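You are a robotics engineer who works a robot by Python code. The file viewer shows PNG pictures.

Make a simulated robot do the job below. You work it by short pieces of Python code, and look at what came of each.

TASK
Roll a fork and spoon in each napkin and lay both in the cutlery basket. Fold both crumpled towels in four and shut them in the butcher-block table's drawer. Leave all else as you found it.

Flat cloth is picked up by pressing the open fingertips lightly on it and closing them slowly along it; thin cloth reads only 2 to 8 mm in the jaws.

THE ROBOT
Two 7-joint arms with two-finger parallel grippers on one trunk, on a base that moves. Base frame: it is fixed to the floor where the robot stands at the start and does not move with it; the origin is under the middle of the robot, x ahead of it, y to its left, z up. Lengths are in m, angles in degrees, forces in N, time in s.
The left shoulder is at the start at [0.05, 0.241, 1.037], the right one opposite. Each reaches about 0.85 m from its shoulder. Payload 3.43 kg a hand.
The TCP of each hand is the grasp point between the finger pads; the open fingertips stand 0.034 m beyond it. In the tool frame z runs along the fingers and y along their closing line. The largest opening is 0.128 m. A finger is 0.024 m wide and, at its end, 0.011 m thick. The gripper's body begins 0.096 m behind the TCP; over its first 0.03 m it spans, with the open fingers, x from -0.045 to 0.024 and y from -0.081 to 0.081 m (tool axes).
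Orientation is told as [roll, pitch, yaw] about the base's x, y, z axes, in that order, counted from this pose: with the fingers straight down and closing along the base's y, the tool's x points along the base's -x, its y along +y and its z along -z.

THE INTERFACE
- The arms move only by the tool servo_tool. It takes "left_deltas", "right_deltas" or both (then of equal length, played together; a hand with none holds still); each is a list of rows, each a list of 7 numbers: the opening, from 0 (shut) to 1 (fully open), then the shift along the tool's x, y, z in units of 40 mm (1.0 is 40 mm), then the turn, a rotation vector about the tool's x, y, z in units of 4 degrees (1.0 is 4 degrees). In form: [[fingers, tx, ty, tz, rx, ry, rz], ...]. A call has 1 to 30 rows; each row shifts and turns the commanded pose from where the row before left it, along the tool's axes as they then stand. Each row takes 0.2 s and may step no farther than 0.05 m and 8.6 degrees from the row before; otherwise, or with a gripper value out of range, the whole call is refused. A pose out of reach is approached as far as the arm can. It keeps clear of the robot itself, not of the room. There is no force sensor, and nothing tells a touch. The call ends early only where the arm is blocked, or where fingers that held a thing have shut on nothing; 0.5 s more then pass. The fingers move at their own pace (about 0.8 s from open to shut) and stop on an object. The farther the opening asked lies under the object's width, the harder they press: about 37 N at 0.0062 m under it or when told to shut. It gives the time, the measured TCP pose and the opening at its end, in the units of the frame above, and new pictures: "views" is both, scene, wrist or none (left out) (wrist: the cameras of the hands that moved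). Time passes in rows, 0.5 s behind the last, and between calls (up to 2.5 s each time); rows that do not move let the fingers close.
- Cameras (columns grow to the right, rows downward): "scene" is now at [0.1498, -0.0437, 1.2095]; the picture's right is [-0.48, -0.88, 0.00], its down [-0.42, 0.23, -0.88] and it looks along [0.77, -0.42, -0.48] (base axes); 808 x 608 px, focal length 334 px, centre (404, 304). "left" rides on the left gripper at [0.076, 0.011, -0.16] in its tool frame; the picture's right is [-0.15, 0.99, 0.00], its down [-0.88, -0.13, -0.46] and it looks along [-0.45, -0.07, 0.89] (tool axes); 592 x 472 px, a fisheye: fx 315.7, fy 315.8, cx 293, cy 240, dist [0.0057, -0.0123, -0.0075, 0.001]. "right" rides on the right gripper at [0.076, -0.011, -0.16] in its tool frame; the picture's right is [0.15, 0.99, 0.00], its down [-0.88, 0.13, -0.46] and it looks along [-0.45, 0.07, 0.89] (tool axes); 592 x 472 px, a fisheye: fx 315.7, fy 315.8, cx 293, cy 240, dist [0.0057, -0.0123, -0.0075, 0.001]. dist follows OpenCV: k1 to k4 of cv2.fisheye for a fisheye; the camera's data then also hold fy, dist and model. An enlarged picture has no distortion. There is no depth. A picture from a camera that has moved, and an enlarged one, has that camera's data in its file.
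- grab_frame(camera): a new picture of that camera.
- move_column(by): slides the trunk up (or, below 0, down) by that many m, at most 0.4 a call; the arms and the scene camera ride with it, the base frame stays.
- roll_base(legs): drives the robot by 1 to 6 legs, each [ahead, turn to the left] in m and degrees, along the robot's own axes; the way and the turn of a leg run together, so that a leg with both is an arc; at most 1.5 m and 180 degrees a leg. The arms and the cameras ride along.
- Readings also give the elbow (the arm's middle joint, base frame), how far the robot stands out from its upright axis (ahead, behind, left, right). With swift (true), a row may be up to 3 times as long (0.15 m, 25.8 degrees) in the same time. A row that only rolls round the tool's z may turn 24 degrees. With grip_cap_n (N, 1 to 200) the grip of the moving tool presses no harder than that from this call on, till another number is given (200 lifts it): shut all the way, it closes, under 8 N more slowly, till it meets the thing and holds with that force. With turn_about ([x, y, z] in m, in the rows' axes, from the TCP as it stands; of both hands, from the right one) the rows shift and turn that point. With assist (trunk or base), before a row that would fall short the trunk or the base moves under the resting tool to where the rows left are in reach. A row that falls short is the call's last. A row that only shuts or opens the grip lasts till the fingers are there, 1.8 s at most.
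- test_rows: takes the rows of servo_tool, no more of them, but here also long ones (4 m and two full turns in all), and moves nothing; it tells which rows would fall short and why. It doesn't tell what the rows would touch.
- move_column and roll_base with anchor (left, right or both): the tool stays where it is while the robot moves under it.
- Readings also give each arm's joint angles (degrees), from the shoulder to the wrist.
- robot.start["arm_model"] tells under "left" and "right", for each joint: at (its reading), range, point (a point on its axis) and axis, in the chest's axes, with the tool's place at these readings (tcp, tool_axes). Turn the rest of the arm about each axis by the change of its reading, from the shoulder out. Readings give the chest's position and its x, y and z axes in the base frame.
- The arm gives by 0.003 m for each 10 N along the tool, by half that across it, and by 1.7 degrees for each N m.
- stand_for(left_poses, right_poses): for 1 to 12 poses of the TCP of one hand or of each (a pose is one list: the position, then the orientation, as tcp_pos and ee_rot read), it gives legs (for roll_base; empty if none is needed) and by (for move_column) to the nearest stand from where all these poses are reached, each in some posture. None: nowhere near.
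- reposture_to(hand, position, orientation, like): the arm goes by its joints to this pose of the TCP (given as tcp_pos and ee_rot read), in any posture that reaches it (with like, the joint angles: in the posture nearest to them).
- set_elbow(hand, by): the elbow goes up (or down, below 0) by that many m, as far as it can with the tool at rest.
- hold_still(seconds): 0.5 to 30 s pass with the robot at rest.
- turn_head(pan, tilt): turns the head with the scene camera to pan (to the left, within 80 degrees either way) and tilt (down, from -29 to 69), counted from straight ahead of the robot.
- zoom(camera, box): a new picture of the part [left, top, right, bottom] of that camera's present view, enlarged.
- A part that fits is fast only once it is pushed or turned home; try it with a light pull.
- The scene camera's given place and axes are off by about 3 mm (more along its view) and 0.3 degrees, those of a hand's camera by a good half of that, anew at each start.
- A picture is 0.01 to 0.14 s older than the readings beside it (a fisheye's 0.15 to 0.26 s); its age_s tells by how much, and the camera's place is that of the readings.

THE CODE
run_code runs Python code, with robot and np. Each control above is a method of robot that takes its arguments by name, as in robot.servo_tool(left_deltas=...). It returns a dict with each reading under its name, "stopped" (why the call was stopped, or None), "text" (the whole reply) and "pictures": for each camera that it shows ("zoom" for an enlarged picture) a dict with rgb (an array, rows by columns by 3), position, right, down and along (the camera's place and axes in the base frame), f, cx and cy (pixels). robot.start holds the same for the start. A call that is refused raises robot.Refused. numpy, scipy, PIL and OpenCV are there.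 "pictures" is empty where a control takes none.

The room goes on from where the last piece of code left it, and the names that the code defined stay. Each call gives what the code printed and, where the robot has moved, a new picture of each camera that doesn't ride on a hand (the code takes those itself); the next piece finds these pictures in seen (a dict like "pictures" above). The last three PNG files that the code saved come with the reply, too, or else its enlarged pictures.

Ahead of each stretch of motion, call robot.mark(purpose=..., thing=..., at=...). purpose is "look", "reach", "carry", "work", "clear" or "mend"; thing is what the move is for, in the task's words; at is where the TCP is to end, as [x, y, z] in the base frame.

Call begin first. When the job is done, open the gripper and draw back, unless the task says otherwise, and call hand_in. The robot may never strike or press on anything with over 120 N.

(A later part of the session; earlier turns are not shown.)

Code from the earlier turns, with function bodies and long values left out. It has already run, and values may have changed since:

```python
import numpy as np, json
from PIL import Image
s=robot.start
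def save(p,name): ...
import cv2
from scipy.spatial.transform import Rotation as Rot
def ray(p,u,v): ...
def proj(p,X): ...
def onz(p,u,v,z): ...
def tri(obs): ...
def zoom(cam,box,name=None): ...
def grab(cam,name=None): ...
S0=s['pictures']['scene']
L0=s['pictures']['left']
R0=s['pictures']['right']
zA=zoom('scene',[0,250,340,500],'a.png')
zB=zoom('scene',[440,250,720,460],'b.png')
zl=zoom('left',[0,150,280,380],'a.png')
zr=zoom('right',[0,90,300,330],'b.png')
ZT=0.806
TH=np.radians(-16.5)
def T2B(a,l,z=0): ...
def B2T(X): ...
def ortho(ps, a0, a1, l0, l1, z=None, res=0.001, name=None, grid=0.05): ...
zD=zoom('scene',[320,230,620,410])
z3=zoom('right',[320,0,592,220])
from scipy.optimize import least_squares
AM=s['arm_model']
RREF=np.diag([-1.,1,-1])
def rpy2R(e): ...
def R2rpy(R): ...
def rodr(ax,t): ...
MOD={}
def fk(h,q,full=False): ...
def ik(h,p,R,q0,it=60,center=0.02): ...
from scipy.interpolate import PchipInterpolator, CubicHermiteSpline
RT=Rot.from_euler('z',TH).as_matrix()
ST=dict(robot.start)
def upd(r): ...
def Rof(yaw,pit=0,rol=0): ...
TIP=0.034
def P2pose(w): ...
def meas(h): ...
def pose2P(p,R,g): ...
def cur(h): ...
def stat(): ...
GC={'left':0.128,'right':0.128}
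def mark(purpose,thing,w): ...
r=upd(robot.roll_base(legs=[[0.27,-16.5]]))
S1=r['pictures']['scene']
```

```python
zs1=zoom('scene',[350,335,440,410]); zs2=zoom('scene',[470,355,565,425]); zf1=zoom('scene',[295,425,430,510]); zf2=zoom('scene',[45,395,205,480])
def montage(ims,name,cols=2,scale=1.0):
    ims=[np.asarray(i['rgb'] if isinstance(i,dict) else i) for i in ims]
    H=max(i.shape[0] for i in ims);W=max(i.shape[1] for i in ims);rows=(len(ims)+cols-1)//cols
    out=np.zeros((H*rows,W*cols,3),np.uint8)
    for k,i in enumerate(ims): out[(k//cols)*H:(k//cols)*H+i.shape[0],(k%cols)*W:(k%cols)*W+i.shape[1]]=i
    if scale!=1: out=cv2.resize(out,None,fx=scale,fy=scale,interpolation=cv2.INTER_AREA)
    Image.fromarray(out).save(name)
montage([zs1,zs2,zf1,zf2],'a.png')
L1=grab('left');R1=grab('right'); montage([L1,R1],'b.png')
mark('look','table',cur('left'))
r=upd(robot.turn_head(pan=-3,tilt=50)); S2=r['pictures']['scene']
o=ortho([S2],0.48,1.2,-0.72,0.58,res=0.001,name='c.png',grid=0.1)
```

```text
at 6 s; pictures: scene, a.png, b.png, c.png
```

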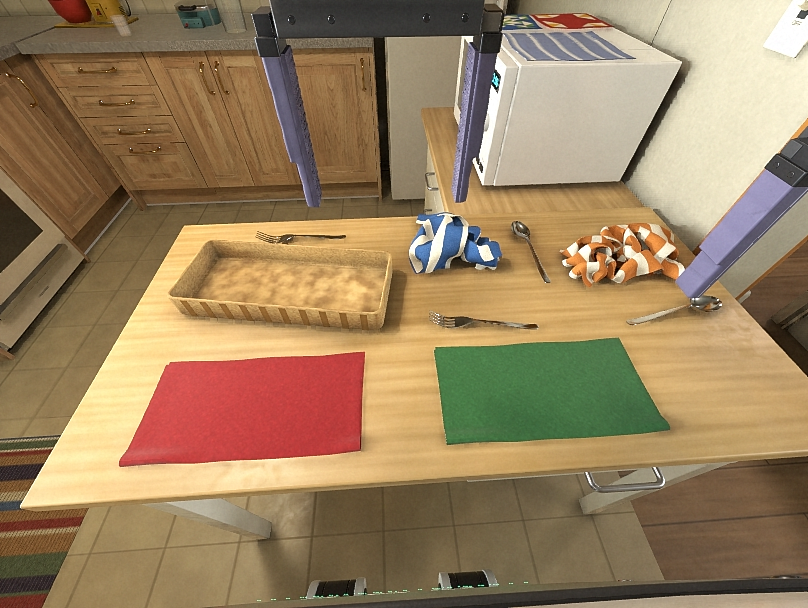

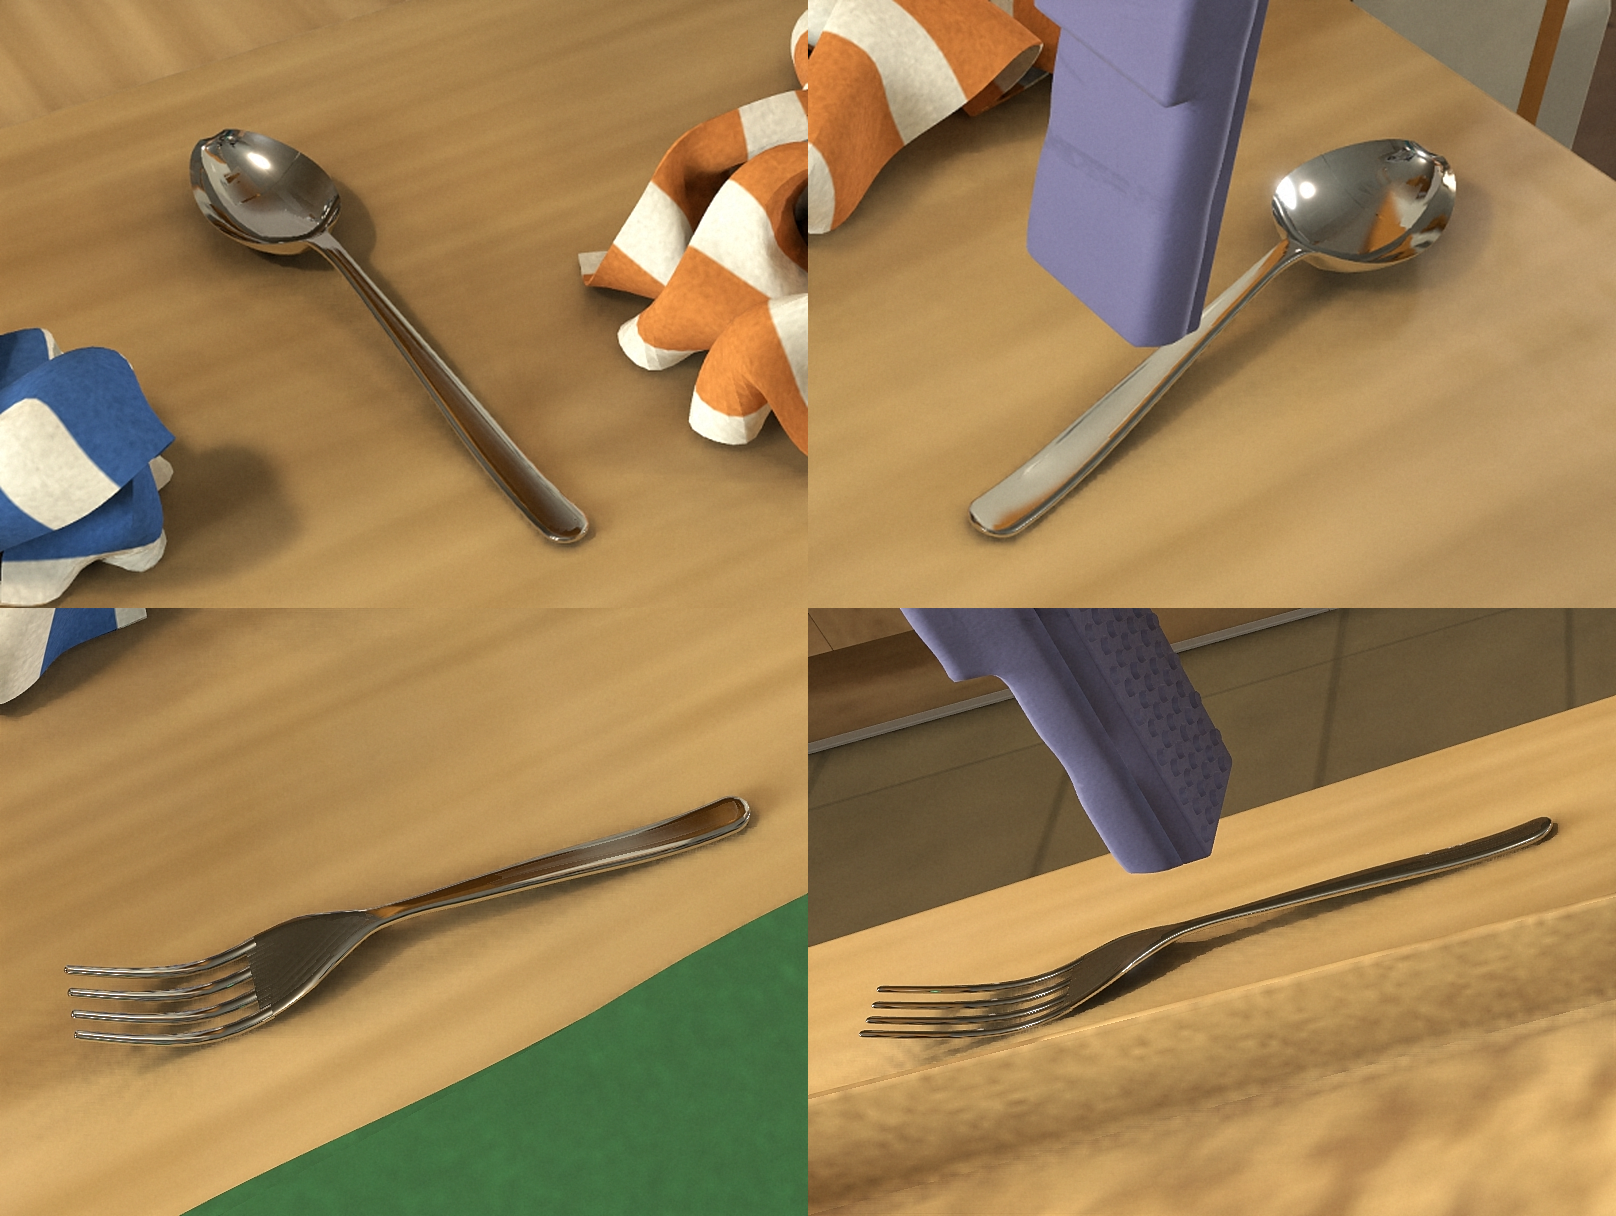

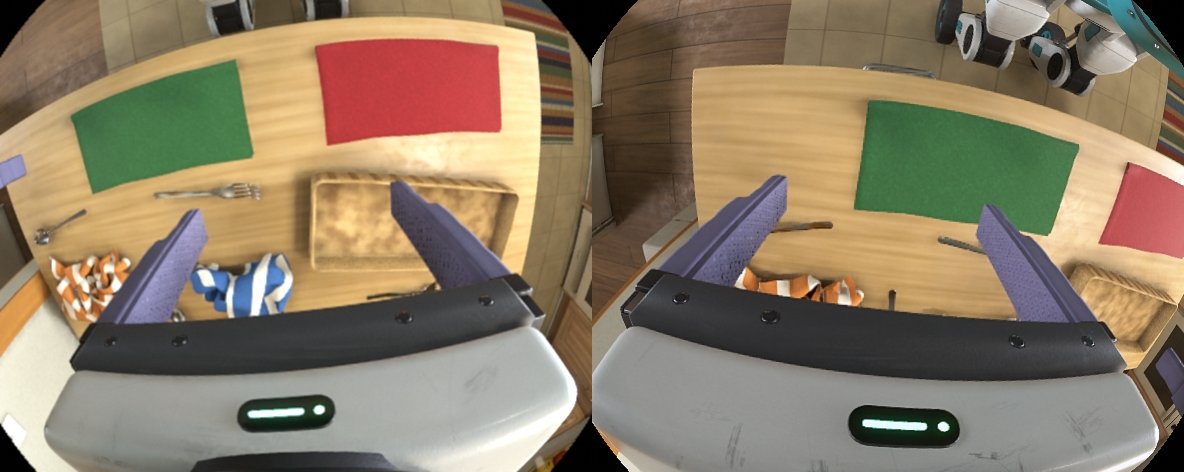

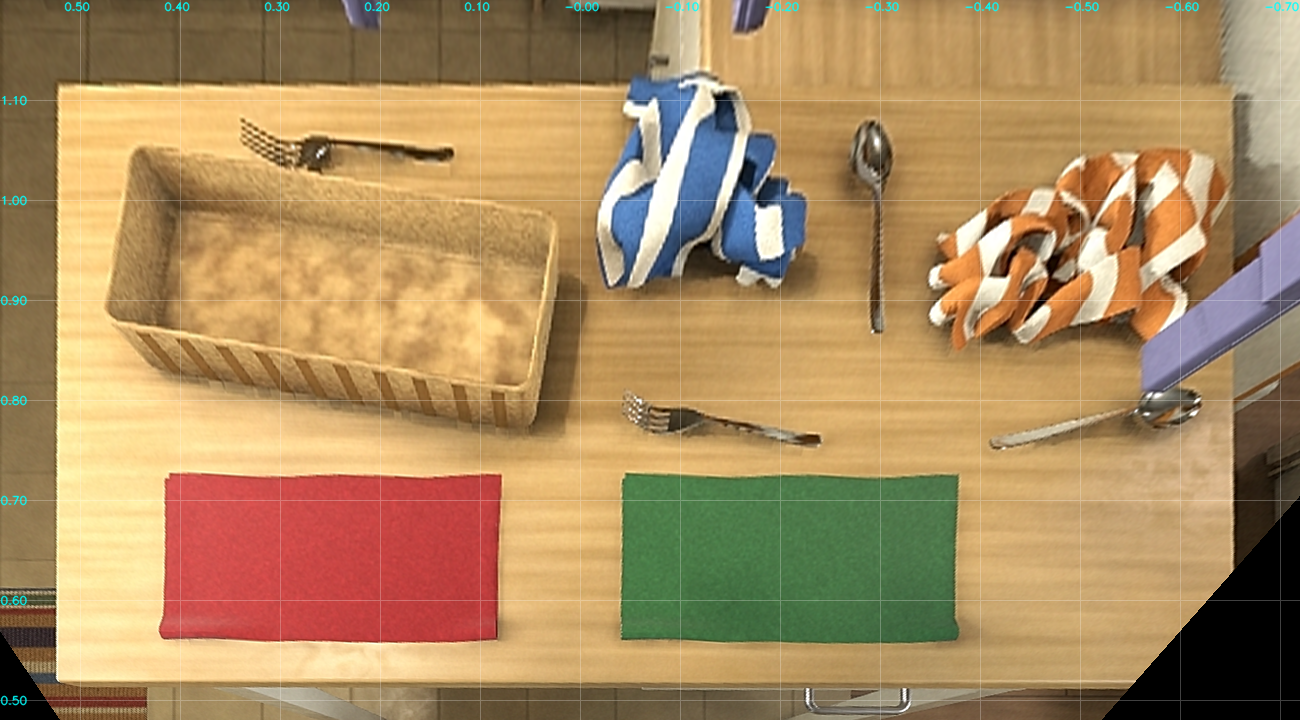

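```python
def hsvmask(p,col):
    h=cv2.cvtColor(np.ascontiguousarray(p['rgb'] if isinstance(p,dict) else p),cv2.COLOR_RGB2HSV)
    H,S,V=h[...,0].astype(int),h[...,1],h[...,2]
    if col=='green': return (H>40)&(H<85)&(S>40)
    if col=='red': return ((H<6)|(H>170))&(S>80)
def rect_of(p,col,z,reg):
    a0,a1,l0,l1=reg;res=0.0005
    o=ortho([p],a0,a1,l0,l1,z=z,res=res,grid=0); m=hsvmask(o,col)
    ys,xs=np.nonzero(m); a=a1-ys*res; l=l1-xs*res
    return a,l
zs={}
for cam,p in (('scene',S2),('left',L1),('right',R1)):
    for col,c in(('green',(0.645,-0.21)),('red',(0.645,0.25))):
        if cam=='right' and col=='red': continue
        uv=proj(p,np.array([T2B(c[0]+da,c[1]+dl,ZT) for da in(-0.11,0.11) for dl in(-0.2,0.2)]))
        H,W=p['rgb'].shape[:2]
        b=[max(0,uv[:,0].min()),max(0,uv[:,1].min()),min(W,uv[:,0].max()),min(H,uv[:,1].max())]
        zs[cam,col]=zoom(cam,b)
zs['S0','green']=zD;zs['S0','red']=zA;zs['L0','green']=zl
for z in (0.805,0.815):
  print(z)
  for (cam,col),p in zs.items():
    c=(0.645,-0.21) if col=='green' else (0.645,0.25)
    a,l=rect_of(p,col,z,(0.53,0.76,c[1]-0.2,c[1]+0.2))
    m=(l>c[1]-0.06)&(l<c[1]-0.02); m2=(a>0.70)&(a<0.715)
    print('  ',cam,col,'near %.4f far %.4f right %.4f left %.4f'%(np.percentile(a[m],0.1),np.percentile(a[m],99.9),np.percentile(l[m2],0.1),np.percentile(l[m2],99.9)), B2T(p['position']).round(3))
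```

```text
0.805
   scene green near 0.5575 far 0.7240 right -0.3780 left -0.0425 [0.41  0.03  1.307]
   scene red near 0.5580 far 0.7250 right 0.0795 left 0.4150 [0.41  0.03  1.307]
   left green near 0.5595 far 0.7225 right -0.3680 left -0.0385 [0.629 0.041 1.313]
   left red near 0.5600 far 0.7240 right 0.0825 left 0.4140 [0.629 0.041 1.313]
   right green near 0.5540 far 0.7205 right -0.3625 left -0.0240 [ 0.54  -0.339  1.255]
   S0 green near 0.5685 far 0.7355 right -0.3325 left -0.0410 [1.56e-01 1.00e-03 1.21e+00]
   S0 red near 0.5695 far 0.7365 right 0.0825 left 0.4105 [1.56e-01 1.00e-03 1.21e+00]
   L0 green near 0.5670 far 0.7320 right -0.3735 left -0.1586 [0.348 0.113 1.183]
0.815
   scene green near 0.5545 far 0.7180 right -0.3700 left -0.0410 [0.41  0.03  1.307]
   scene red near 0.5555 far 0.7185 right 0.0785 left 0.4075 [0.41  0.03  1.307]
   left green near 0.5610 far 0.7205 right -0.3600 left -0.0370 [0.629 0.041 1.313]
   left red near 0.5615 far 0.7220 right 0.0820 left 0.4065 [0.629 0.041 1.313]
   right green near 0.5535 far 0.7165 right -0.3620 left -0.0310 [ 0.54  -0.339  1.255]
   S0 green near 0.5585 far 0.7210 right -0.3325 left -0.0400 [1.56e-01 1.00e-03 1.21e+00]
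   S0 red near 0.5590 far 0.7225 right 0.0800 left 0.4085 [1.56e-01 1.00e-03 1.21e+00]
   L0 green near 0.5615 far 0.7215 right -0.3612 left -0.0380 [0.348 0.113 1.183]
at 6 s; pictures: 034_zoom.png, 035_zoom.png, 036_zoom.png
```

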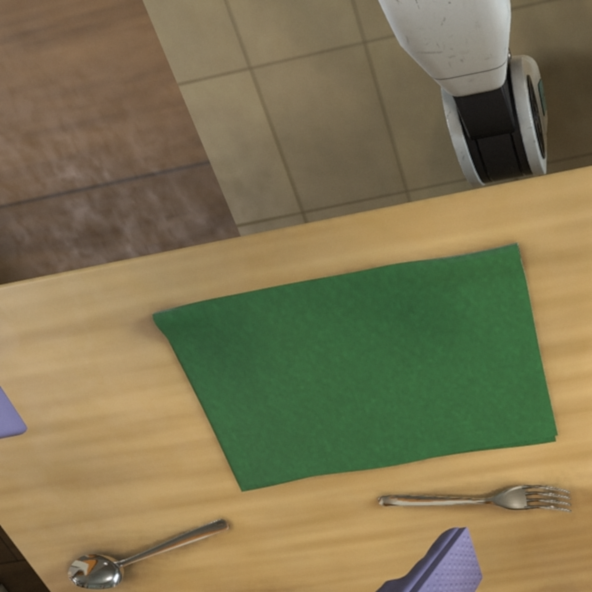

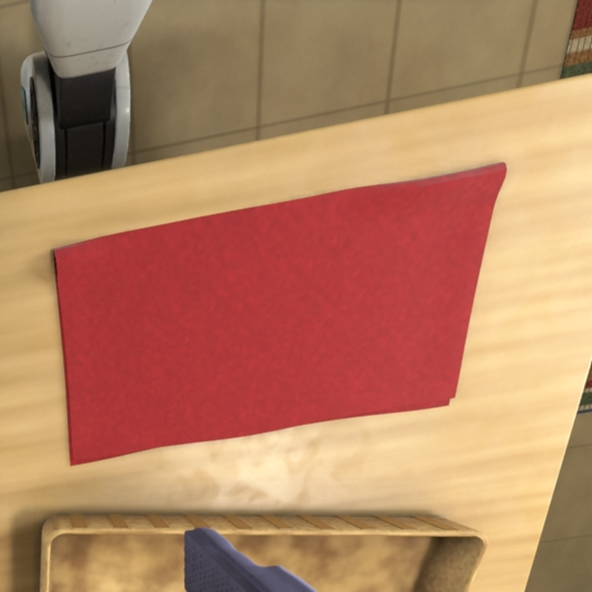

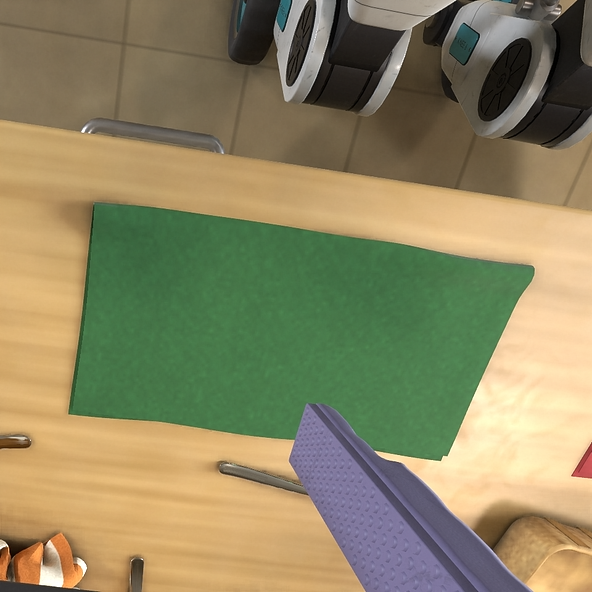

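```python
LAST={'scene':S2,'left':L1,'right':R1}
def zat(cam,w,half=0.03,p=None):
    p=p or grab(cam); X=T2B(*w); uv=proj(p,X); d=np.linalg.norm(X-p['position']); H,W=p['rgb'].shape[:2]
    hw=max(half/d*p['f'],W/14); hh=hw*H/W if cam=='scene' else hw
    u=np.clip(uv[0],hw,W-hw);v=np.clip(uv[1],hh,H-hh)
    return zoom(cam,[u-hw,v-hh,u+hw,v+hh])
def crop(p,w,n=150,mk=True):
    uv=proj(p,T2B(*w)); im=np.ascontiguousarray(p['rgb']); u,v=int(uv[0]),int(uv[1])
    im=cv2.copyMakeBorder(im,n,n,n,n,cv2.BORDER_CONSTANT); c=im[max(v,0):v+2*n,max(u,0):u+2*n].copy()
    if mk: cv2.drawMarker(c,(n,n),(0,0,255),cv2.MARKER_CROSS,12,1)
    return c,(u-n,v-n)
pts={'f1':(0.757,-0.238,0.812),'s2':(0.752,-0.41,0.812),'s1':(0.865,-0.297,0.812),'TNR':(0.512,-0.655,0.81),'TNL':(0.518,0.52,0.81)}
ims=[];ZZ={}
for k,cams in (('f1',['scene','left','right']),('s2',['scene','left','right']),('s1',['scene','right']),('TNR',['right']),('TNL',['scene','left'])):
    for c in cams:
        p=zat(c,pts[k],p=LAST[c]); im,o=crop(p,pts[k]); ZZ[k,c]=(p,o); cv2.putText(im,k+' '+c,(5,15),0,0.5,(255,255,255)); ims.append(im)
montage(ims,'a.png',cols=4)
```

```text
at 6 s; pictures: a.png
```

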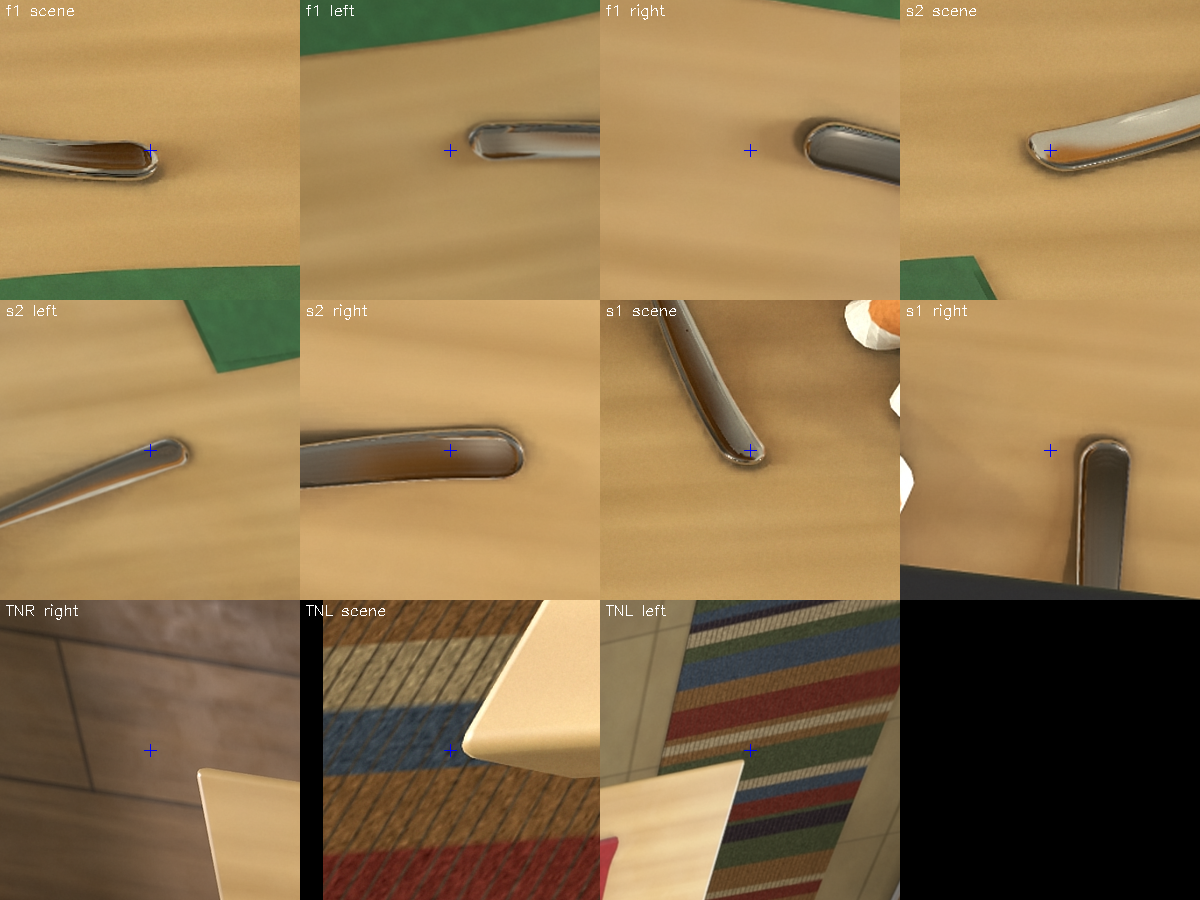

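```python
def O(k,c,u,v):
    p,o=ZZ[k,c]; return (p,o[0]+u%300,o[1]+v%300)
def triT(obs):
    X,e=tri(obs); return B2T(X).round(4).tolist(),e
print('f1',triT([O('f1','scene',156,161),O('f1','left',469,139),O('f1','right',805,141)]), triT([O('f1','left',469,139),O('f1','right',805,141)]))
print('s2',triT([O('s2','scene',1032,154),O('s2','left',189,447),O('s2','right',523,453)]),triT([O('s2','left',189,447),O('s2','right',523,453)]))
print('s1',triT([O('s1','scene',750,461),O('s1','right',1104,439),(zs1,568,538),(zD,371,243)]))
print('TNR',triT([O('TNR','right',199,770),(zB,749,329),(zr,54,146)]))
print('TNL',triT([O('TNL','scene',464,746),O('TNL','left',742,761)]))
```

```text
f1 ([0.7495, -0.2295, 0.8204], [0.0047, 0.004, 0.0015]) ([0.7518, -0.2275, 0.8173], [0.0012, 0.0012])
s2 ([0.7495, -0.3942, 0.8159], [0.0061, 0.005, 0.0018]) ([0.7526, -0.3936, 0.8099], [0.0011, 0.0011])
s1 ([0.8507, -0.2858, 0.8222], [0.0025, 0.0014, 0.0029, 0.0011])
TNR ([0.5169, -0.6311, 0.8182], [0.0008, 0.002, 0.0022])
TNL ([0.5213, 0.5285, 0.7973], [0.0014, 0.0014])
at 6 s; pictures: none, as the robot has not moved
```

```python
ZT=0.812
zb_s=zoom('scene',[155,200,410,390]); zb_l=zoom('left',[295,130,535,330])
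montage([zb_s,zb_l],'a.png')
zc=zoom('scene',[420,195,740,400])
o=ortho([zb_s,zc],0.7,1.12,-0.66,0.5,z=0.822,res=0.0008,name='b.png',grid=0.05)
```

```text
at 6 s; pictures: a.png, b.png
```

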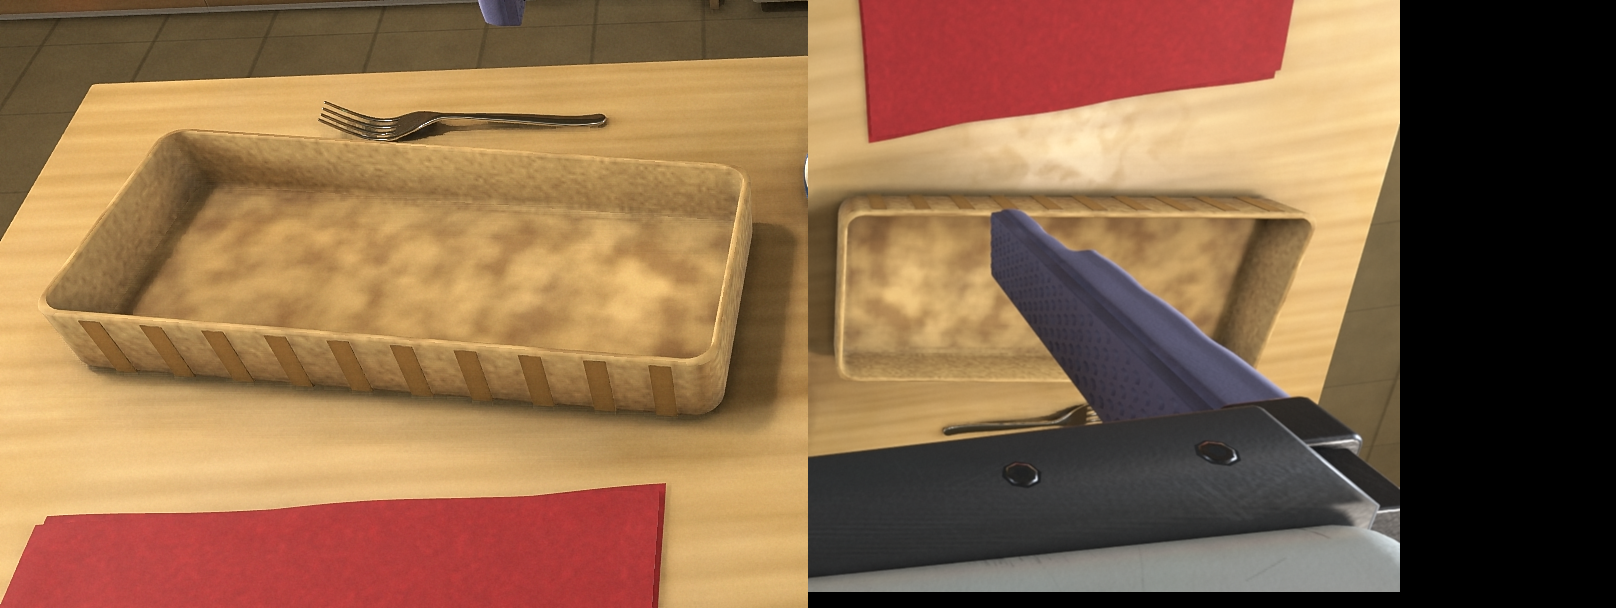

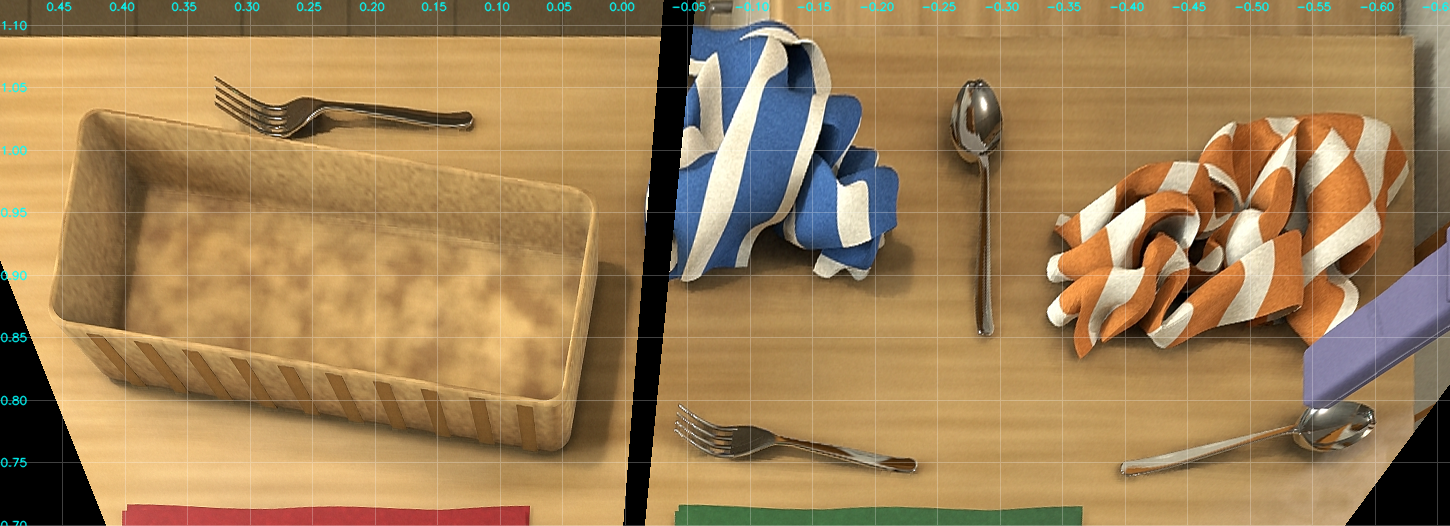

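```python
print('NR',triT([(zb_s,709,357),(zb_l,844-808,214),(zA,748,167)]))
print('NL',triT([(zb_s,44,303),(zb_l,1310-808,217),(zA,302,167)]))
print('FR',triT([(zb_s,740,171),(zb_l,842-808,376),(zA,779,85)]))
print('FL',triT([(zb_s,172,132),(zA,403,90)]))
print('f2 end',triT([(zb_s,607,120),(zb_l,943-808,431)]))
def chestpose(base=None):
    if base is None:
        return np.array(ST['chest position']),np.array(ST['chest axes']).T
    a,l,hd,z=base; return T2B(a,l,z),Rot.from_euler('z',np.degrees(TH)+hd,degrees=True).as_matrix()
def ikw(h,w,q0,base=None,**k):
    c,Rc=chestpose(base); p,R=P2pose(w); return ik(h,Rc.T@(p-c),Rc.T@R,q0,**k)
def chk(h,ws,q0,base=None):
    q=q0
    for w in ws:
        q,e,er=ikw(h,w,q,base); el=fk(h,q,True)[2][3]
        print(np.round(w,3).tolist(),'q',q.round(0).tolist(),'err %.3f %.1f'%(e,er),'elbow',el.round(2))
    return q
B=(0.35,0.035,-0.8,1.166)
q=chk('right',[[0.772,-0.5,0.93,-79,0,0],[0.772,-0.5,0.815,-79,0,0],[0.68,-0.35,0.9,0,0,0],[0.62,-0.2,0.825,90,0,0],[0.96,-0.29,0.815,0,-10,0],[0.62,0.25,0.825,90,0,0]],[30,60,40,90,60,-80,60],B)
q=chk('left',[[0.765,-0.13,0.815,-98,0,0],[0.635,-0.22,0.825,-90,0,0],[1.027,0.23,0.815,-95,-10,0],[0.635,0.24,0.825,-90,0,0]],ST['left_joint angles'],B)
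```

```text
NR ([0.7695, 0.0525, 0.8562], [0.0034, 0.0014, 0.0035])
NL ([0.8264, 0.4168, 0.8668], [0.0007, 0.0012, 0.0006])
FR ([0.9183, 0.0282, 0.8609], [0.0004, 0.002, 0.0018])
FL ([0.9726, 0.3923, 0.867], [0.0004, 0.0004])
f2 end ([1.0356, 0.125, 0.8124], [0.0021, 0.0021])
[0.772, -0.5, 0.93, -79.0, 0.0, 0.0] q [73.0, 78.0, -63.0, 85.0, 85.0, -100.0, 84.0] err 0.000 0.0 elbow [ 0.13 -0.54 -0.02]
[0.772, -0.5, 0.815, -79.0, 0.0, 0.0] q [62.0, 77.0, -70.0, 83.0, 85.0, -82.0, 84.0] err 0.000 0.0 elbow [ 0.13 -0.54 -0.04]
[0.68, -0.35, 0.9, 0.0, 0.0, 0.0] q [68.0, 87.0, -66.0, 125.0, 90.0, -92.0, 37.0] err 0.000 0.0 elbow [ 0.09 -0.55 -0.01]
[0.62, -0.2, 0.825, 90.0, 0.0, 0.0] q [69.0, 66.0, -87.0, 142.0, 73.0, -87.0, -15.0] err 0.002 0.4 elbow [ 0.18 -0.52 -0.05]
[0.96, -0.29, 0.815, 0.0, -10.0, 0.0] q [75.0, 41.0, -79.0, 67.0, 75.0, -77.0, 25.0] err 0.000 0.0 elbow [ 0.29 -0.43 -0.06]
[0.62, 0.25, 0.825, 90.0, 0.0, 0.0] q [77.0, -21.0, -94.0, 74.0, 79.0, -89.0, 11.0] err 0.059 6.3 elbow [ 0.32 -0.11 -0.06]
[0.765, -0.13, 0.815, -98.0, 0.0, 0.0] q [80.0, -18.0, -93.0, 60.0, 82.0, -85.0, -19.0] err 0.000 0.0 elbow [ 0.33  0.13 -0.05]
[0.635, -0.22, 0.825, -90.0, 0.0, 0.0] q [76.0, -21.0, -92.0, 63.0, 77.0, -89.0, 7.0] err 0.113 11.4 elbow [ 0.32  0.11 -0.07]
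[1.027, 0.23, 0.815, -95.0, -10.0, 0.0] q [78.0, 16.0, -80.0, 41.0, 74.0, -77.0, -69.0] err 0.000 0.0 elbow [ 0.35  0.31 -0.06]
[0.635, 0.24, 0.825, -90.0, 0.0, 0.0] q [75.0, 60.0, -92.0, 140.0, 73.0, -86.0, -9.0] err 0.000 0.0 elbow [ 0.21  0.5  -0.05]
at 6 s; pictures: none, as the robot has not moved
```

```python
YAW={'left':None,'right':None}
def start_of(h):
    w=cur(h); w[6]=GC[h]
    return w
def rows_from(h,W,p0,R0):
    rows=[];p,R=p0,R0
    for w in W:
        p1,R1_=P2pose(w)
        d=R.T@(p1-p); rv=Rot.from_matrix(R.T@R1_).as_rotvec(degrees=True)
        rows.append([float(np.clip(w[6]/0.128,0,1))]+(d/0.04).tolist()+(rv/4).tolist()); p,R=p1,R1_
    return rows
def plan(left=None,right=None,n=None,v=0.034,om=6.0,starts=None):
    H={h:[np.array(w,float) for w in ws] for h,ws in(('left',left),('right',right)) if ws is not None}
    K=len(next(iter(H.values())))
    for h in H:
        w0=np.array(starts[h],float) if starts and h in starts else start_of(h)
        w0[3]+=360*np.round((H[h][0][3]-w0[3])/360) if abs(H[h][0][3]-w0[3])>270 else 0
        H[h]=np.array([w0]+H[h])
    ns=[]
    for k in range(K):
        m=1
        for h,W in H.items():
            (pa,Ra),(pb,Rb)=P2pose(W[k]),P2pose(W[k+1])
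            m=max(m,np.linalg.norm(pb-pa)/v,np.linalg.norm(W[k+1][3:6]-W[k][3:6])/om)
        m=int(np.ceil(m))
        if n is not None and n[k]: m=max(n[k],1)
        ns.append(m)
    for it in range(40):
        T=np.r_[0,np.cumsum(ns)];tt=np.arange(1,T[-1]+1);out={};bad=set()
        for h,W in H.items():
            d=PchipInterpolator(T,W[:,:6]).derivative()(T); d[0]*=0.3; d[-1]*=0.15
            X=CubicHermiteSpline(T,W[:,:6],d)(tt); g=np.interp(tt,T,W[:,6])
            X=np.c_[X,g]; rows=rows_from(h,X,*P2pose(W[0])); out[h]=(rows,X)
            r=np.array(rows)
            for i in np.nonzero((np.linalg.norm(r[:,1:4],axis=1)>1.24)|(np.linalg.norm(r[:,4:],axis=1)>2.14))[0]: bad.add(int(np.searchsorted(T,tt[i])-1))
        if not bad: break
        for b in bad: ns[b]+=1
    return out
def test(**k):
    P=plan(**k); N=len(next(iter(P.values()))[0])
    if N>30:
        idx=np.unique(np.linspace(0,N-1,30).round().astype(int)); a={h+'_deltas':rows_from(h,X[idx],*meas(h)) for h,(r,X) in P.items()}
    else: a={h+'_deltas':r for h,(r,X) in P.items()}
    print(N,'rows:',robot.test_rows(**a)['text'])
def go(left=None,right=None,n=None,v=0.034,om=6.0,starts=None,**kw):
    P=plan(left,right,n,v,om,starts); N=len(next(iter(P.values()))[0])
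    for i in range(0,N,30):
        r=upd(robot.servo_tool(**{h+'_deltas':x[0][i:i+30] for h,x in P.items()},views='none',**kw))
        for h,x in P.items(): GC[h]=float(x[1][min(i+29,N-1)][6])
        extra=[l for l in r['text'].split('\n') if ':' not in l or l.split(':')[0] not in r]
        if extra: print(extra)
        if r.get('stopped'): break
    for h,x in P.items(): CMD[h]=x[1][-1]; print(h,N,'rows ->',cur(h).round(4).tolist(),'err',(cur(h)-x[1][-1])[:3].round(4).tolist(),ST[h+'_joint angles'])
    return r
CMD={}
def repost(h,w,like):
    p,R=P2pose(w); return upd(robot.reposture_to(hand=h,position=p.tolist(),orientation=R2rpy(R).tolist(),like=[float(x) for x in like]))
mark('reach','spoon',[0.765,-0.50,0.815,-79,0,0])
upd(robot.roll_base(legs=[[0.085,0.8]]))
w=[0.765,-0.505,0.94,-79,0,0,0.128]
q=chk('right',[w],[60,60,-50,85,70,-100,84])
r=repost('right',w,q); print(r['text']); stat()
```

```text
[0.765, -0.505, 0.94, -79.0, 0.0, 0.0, 0.128] q [78.0, 80.0, -68.0, 85.0, 87.0, -100.0, 83.0] err 0.000 0.0 elbow [ 0.12 -0.54 -0.01]
time_s: 13.1
left_tcp_pos: [0.7649, -0.192, 1.1537]
left_ee_rot: [0.0, 0.0, -16.4]
left_grip_width: 0.128
left_joint angles: [125.1, 7.4, -97.9, 73.8, 124.2, -97.0, 66.1]
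left_elbow: [0.71, 0.1, 1.342]
right_tcp_pos: [0.59, -0.7017, 0.9741]
right_ee_rot: [0.1, 0.3, -95.5]
right_grip_width: 0.128
right_joint angles: [78.7, 80.2, -68.7, 84.9, 87.5, -99.9, 83.1]
right_elbow: [0.305, -0.62, 1.16]
trunk travel left (down, up): [-0.338, 0.064]
robot x, y, heading: [0.341, -0.0618, -16.5]
stands out: [0.5, 0.28, 0.32, 0.6]
chest position: [0.3433, -0.0644, 1.1664]
chest axes: [[0.959, -0.2836, 0.0001], [0.2836, 0.959, 0.0001], [-0.0001, -0.0001, 1.0]]
head pan, tilt: [-3.0, 50.1]
left [0.7879, 0.0331, 1.1197, 0.1, 0.0, 0.0, 0.128] [125.1, 7.4, -97.9, 73.8, 124.2, -97.0, 66.1]
right [0.765, -0.505, 0.9401, -79.0004, -0.0409, 0.3136, 0.128] [78.7, 80.2, -68.7, 84.9, 87.5, -99.9, 83.1]
base [0.345 0.038] 0.0 chest z 1.1664 t 13.1 out [0.5, 0.28, 0.32, 0.6]
at 13 s; pictures: scene
```

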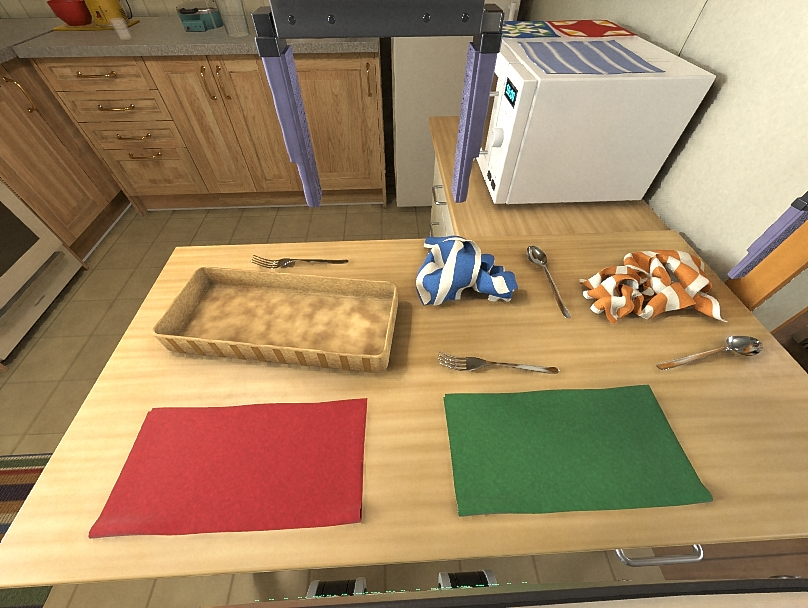

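```python
R2=grab('right');S3=grab('scene');L2=grab('left')
za=zat('right',(0.765,-0.49,0.82),0.13,R2); zb=zat('scene',(0.765,-0.49,0.82),0.11,S3)
montage([R2,za],'a.png'); save(zb,'b.png')
print(za['rgb'].shape)
```

```text
(592, 592, 3)
at 13 s; pictures: a.png, b.png
```

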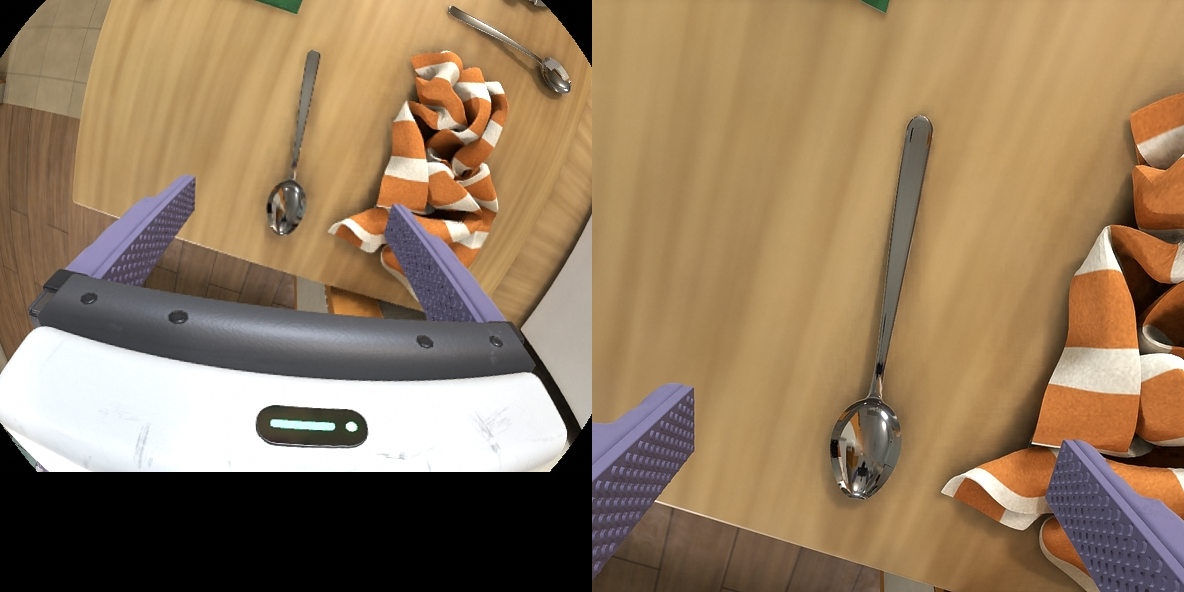

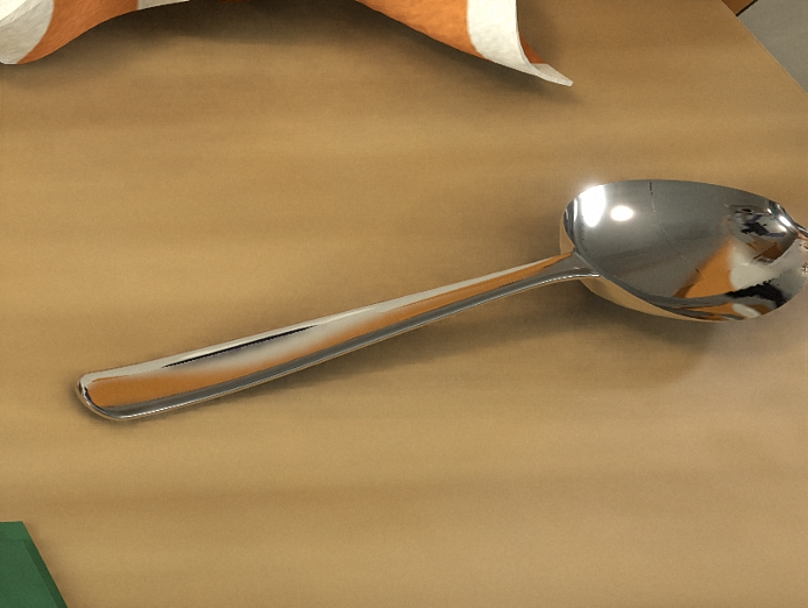

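```python
OBS={}
def ob(k,cam,par,o): OBS.setdefault(k,[]).append((cam,par,o))
ob('f1','scene',S2,O('f1','scene',156,161));ob('f1','left',L1,O('f1','left',469,139));ob('f1','right',R1,O('f1','right',805,141))
ob('f1','scene',S1,(zf1,748,809-608));ob('f1','scene',S0,(zD,352,309))
ob('s2','scene',S2,O('s2','scene',1032,154));ob('s2','left',L1,O('s2','left',189,447));ob('s2','right',R1,O('s2','right',523,453))
ob('s2','right',R2,(za,920-592,115));ob('s2','scene',S3,(zb,84,402));ob('s2','scene',S1,(zs2,982-808,529));ob('s2','left',L0,(zl,154,339))
ob('s1','scene',S2,O('s1','scene',750,461));ob('s1','right',R1,O('s1','right',1104,439));ob('s1','scene',S1,(zs1,570,538));ob('s1','scene',S0,(zD,371,243));ob('s1','right',R2,(R2,448.5,8))
ob('TNR','right',R1,O('TNR','right',199,770));ob('TNR','scene',S0,(zB,749,329));ob('TNR','right',R0,(zr,54,146));ob('TNR','right',R2,(R2,74,202));ob('TNR','scene',S1,(S1,679,453.5))
ob('TNL','scene',S2,O('TNL','scene',464,746));ob('TNL','left',L1,O('TNL','left',742,761))
ob('f2','scene',S2,(zb_s,607,120));ob('f2','left',L1,(zb_l,943-808,431));ob('f2','scene',S1,(zf2,1553-808,825-608))
ob('TFL','scene',S2,(zb_s,91,85));ob('TFL','scene',S0,(zA,346,93));ob('TFL','scene',S3,(S3,176,247))
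ob('gFR','right',R2,(za,886-592,12));ob('gFR','right',R1,(zs['right','green'],69,413));ob('gFR','left',L1,(zs['left','green'],243,490));ob('gFR','scene',S3,(zb,22,521));ob('gFR','left',L0,(zl,170,322))
ob('neck2','right',R2,(za,876-592,397));ob('neck2','scene',S3,(zb,587,262));ob('neck2','scene',S1,(zs2,1300-808,247))
CAL={c:np.zeros(6) for c in('scene','left','right')}
def fix(p,cam,par,d=None):
    d=CAL[cam] if d is None else d
    M=np.array([par['right'],par['down'],par['along']]).T
    Rw=Rot.from_rotvec(M@d[:3]).as_matrix(); q=dict(p)
    for k in('right','down','along'): q[k]=Rw@np.array(p[k])
    q['position']=np.array(p['position'])+M@d[3:]
    return q
def bundle():
    keys=list(OBS);cams=['scene','left','right']
    sig=np.r_[[np.radians(.25)]*3,.003,.003,.005,[np.radians(.15)]*3,[.0017]*3,[np.radians(.15)]*3,[.0017]*3]
    def f(x):
        D={c:x[6*i:6*i+6] for i,c in enumerate(cams)};r=list(x[:18]/sig)
        for j,k in enumerate(keys):
            X=x[18+3*j:21+3*j]
            for cam,par,(p,u,v) in OBS[k]:
                o,d=ray(fix(p,cam,par,D[cam]),u,v); e=(X-o)-((X-o)@d)*d; r+=list(e/0.0012)
        return np.array(r)
    x0=np.r_[np.zeros(18),np.concatenate([tri([o[2] for o in OBS[k]])[0] for k in keys])]
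    sol=least_squares(f,x0,x_scale=np.r_[sig,[0.003]*(len(x0)-18)],loss='soft_l1'); x=sol.x
    cov=np.linalg.inv(sol.jac.T@sol.jac)
    for i,c in enumerate(cams): CAL[c]=x[6*i:6*i+6]; print(c,np.degrees(CAL[c][:3]).round(2),(CAL[c][3:]*1000).round(1))
    for j,k in enumerate(keys):
        print(k,B2T(x[18+3*j:21+3*j]).round(4),'sz %.4f'%np.sqrt(cov[20+3*j,20+3*j]),tri([(fix(p,c,par),u,v) for c,par,(p,u,v) in OBS[k]])[1])
bundle()
```

```text
scene [ 0.14 -0.09 -0.05] [-2.8  0.   5.6]
left [ 0.08 -0.1   0.01] [-0.8 -0.2 -3.6]
right [-0.1   0.07 -0.03] [0.7 1.1 3.2]
f1 [ 0.7496 -0.228   0.822 ] sz 0.0027 [0.0001, 0.0006, 0.0008, 0.0002, 0.0008]
s2 [ 0.7475 -0.3895  0.8219] sz 0.0025 [0.0002, 0.0014, 0.0004, 0.001, 0.0004, 0.0011, 0.0006]
s1 [ 0.8551 -0.2831  0.8215] sz 0.0027 [0.0005, 0.0007, 0.0007, 0.0002, 0.0003]
TNR [ 0.5204 -0.6257  0.8192] sz 0.0022 [0.0005, 0.0005, 0.0001, 0.0004, 0.0007]
TNL [0.5217 0.5153 0.8114] sz 0.0077 [0.0003, 0.0003]
f2 [1.0319 0.1254 0.8164] sz 0.0083 [0.0002, 0.0001, 0.0003]
TFL [1.0936 0.5087 0.8199] sz 0.0042 [0.0005, 0.0002, 0.0003]
gFR [ 0.7189 -0.3603  0.8206] sz 0.0025 [0.0007, 0.0003, 0.0011, 0.0004, 0.0012]
neck2 [ 0.77   -0.5158  0.8354] sz 0.0029 [0.0, 0.0003, 0.0003]
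at 13 s; pictures: none, as the robot has not moved
```

```python
ZT=0.819
PAR={}
def grab(cam,name=None):
    p=robot.grab_frame(camera=cam)['pictures'][cam]; PAR[cam]=p
    q=fix(p,cam,p); q['raw']=p
    if name: save(p,name)
    return q
def zoom(cam,box,name=None):
    p=robot.zoom(camera=cam,box=[int(b) for b in box])['pictures']['zoom']
    q=fix(p,cam,PAR[cam]); q['raw']=p
    if name: save(p,name)
    return q
def zreg(cam,a0,a1,l0,l1,z=None,p=None,z1=None):
    z=z or ZT; p=p or grab(cam); H,W=p['rgb'].shape[:2]
    uv=proj(p,np.array([T2B(a,l,zz) for a in(a0,a1) for l in(l0,l1) for zz in (z,z1 or z)]))
    b=[max(0,uv[:,0].min()),max(0,uv[:,1].min()),min(W,uv[:,0].max()),min(H,uv[:,1].max())]
    return zoom(cam,b)
def pT(p,u,v,z): return B2T(onz(p,u,v,z)).round(4)
S3=grab('scene')
g1=zreg('scene',0.54,0.83,-0.40,0.0,p=S3); g2=zreg('scene',0.54,0.76,0.04,0.44,p=S3)
ortho([S3,g1,g2],0.52,0.83,-0.42,0.46,z=0.822,res=0.0006,name='a.png')
zaf=fix(za,'right',R2)
print('tip',pT(zaf,856-592,499,0.835),'bowl',pT(zaf,831-592,445,0.835),pT(zaf,901-592,453,0.835),'handle w',pT(zaf,884-592,300,0.832),pT(zaf,898-592,302,0.832))
```

```text
tip [ 0.7793 -0.5771  0.835 ] bowl [ 0.7555 -0.55    0.835 ] [ 0.7939 -0.5415  0.835 ] handle w [ 0.7575 -0.4686  0.832 ] [ 0.7645 -0.4672  0.832 ]
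at 13 s; pictures: a.png
```

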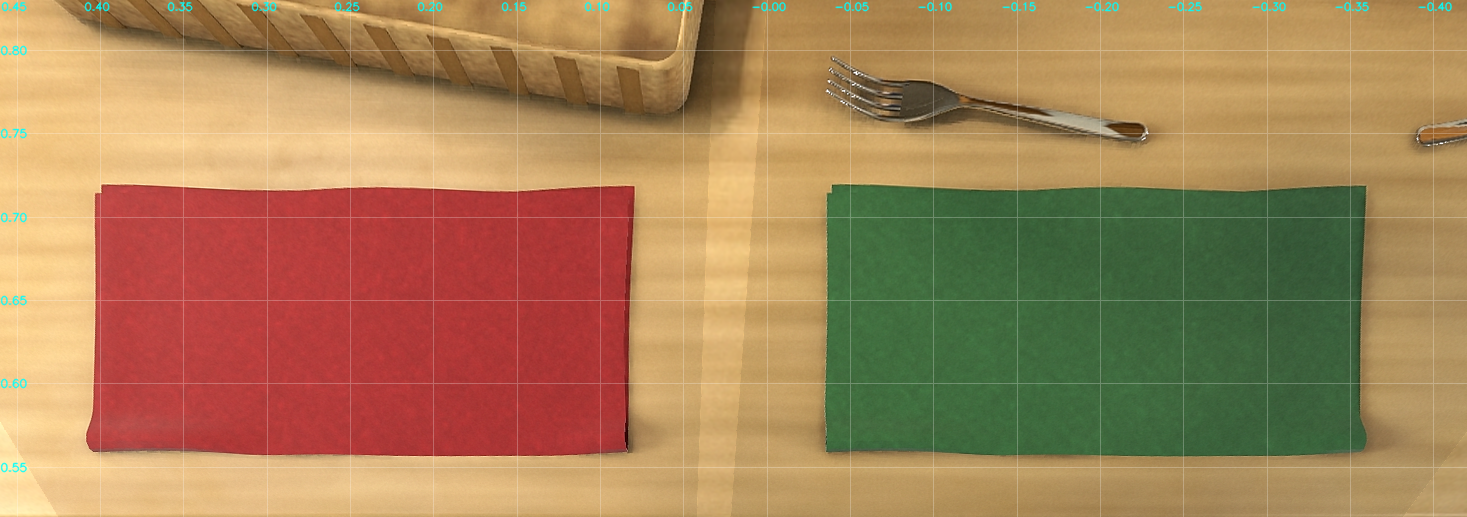

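```python
gs=[0.7652,-0.490,0.8235,-80,0,0,0.03]
test(right=[gs,[0.75,-0.47,0.88,-70,0,0,0],[0.68,-0.3,0.89,10,0,0,0],[0.614,-0.163,0.85,86,4,0,0],[0.614,-0.163,0.829,86,4,0,0]])
mark('reach','spoon',gs)
r=go(right=[[0.7652,-0.492,0.85,-80,0,0,0.03],gs],n=[4,3])
p=grab('right'); z=zoom('right',[190,80,400,300]); montage([p,z],'a.png')
```

```text
34 rows: every row is in reach
right 7 rows -> [0.7654, -0.4912, 0.823, -80.1011, 0.2611, -0.2486, 0.0301] err [0.0002, -0.0012, -0.0005] [65.3, 79.2, -74.1, 86.5, 85.8, -81.7, 87.1]
at 15 s; pictures: scene, a.png
```

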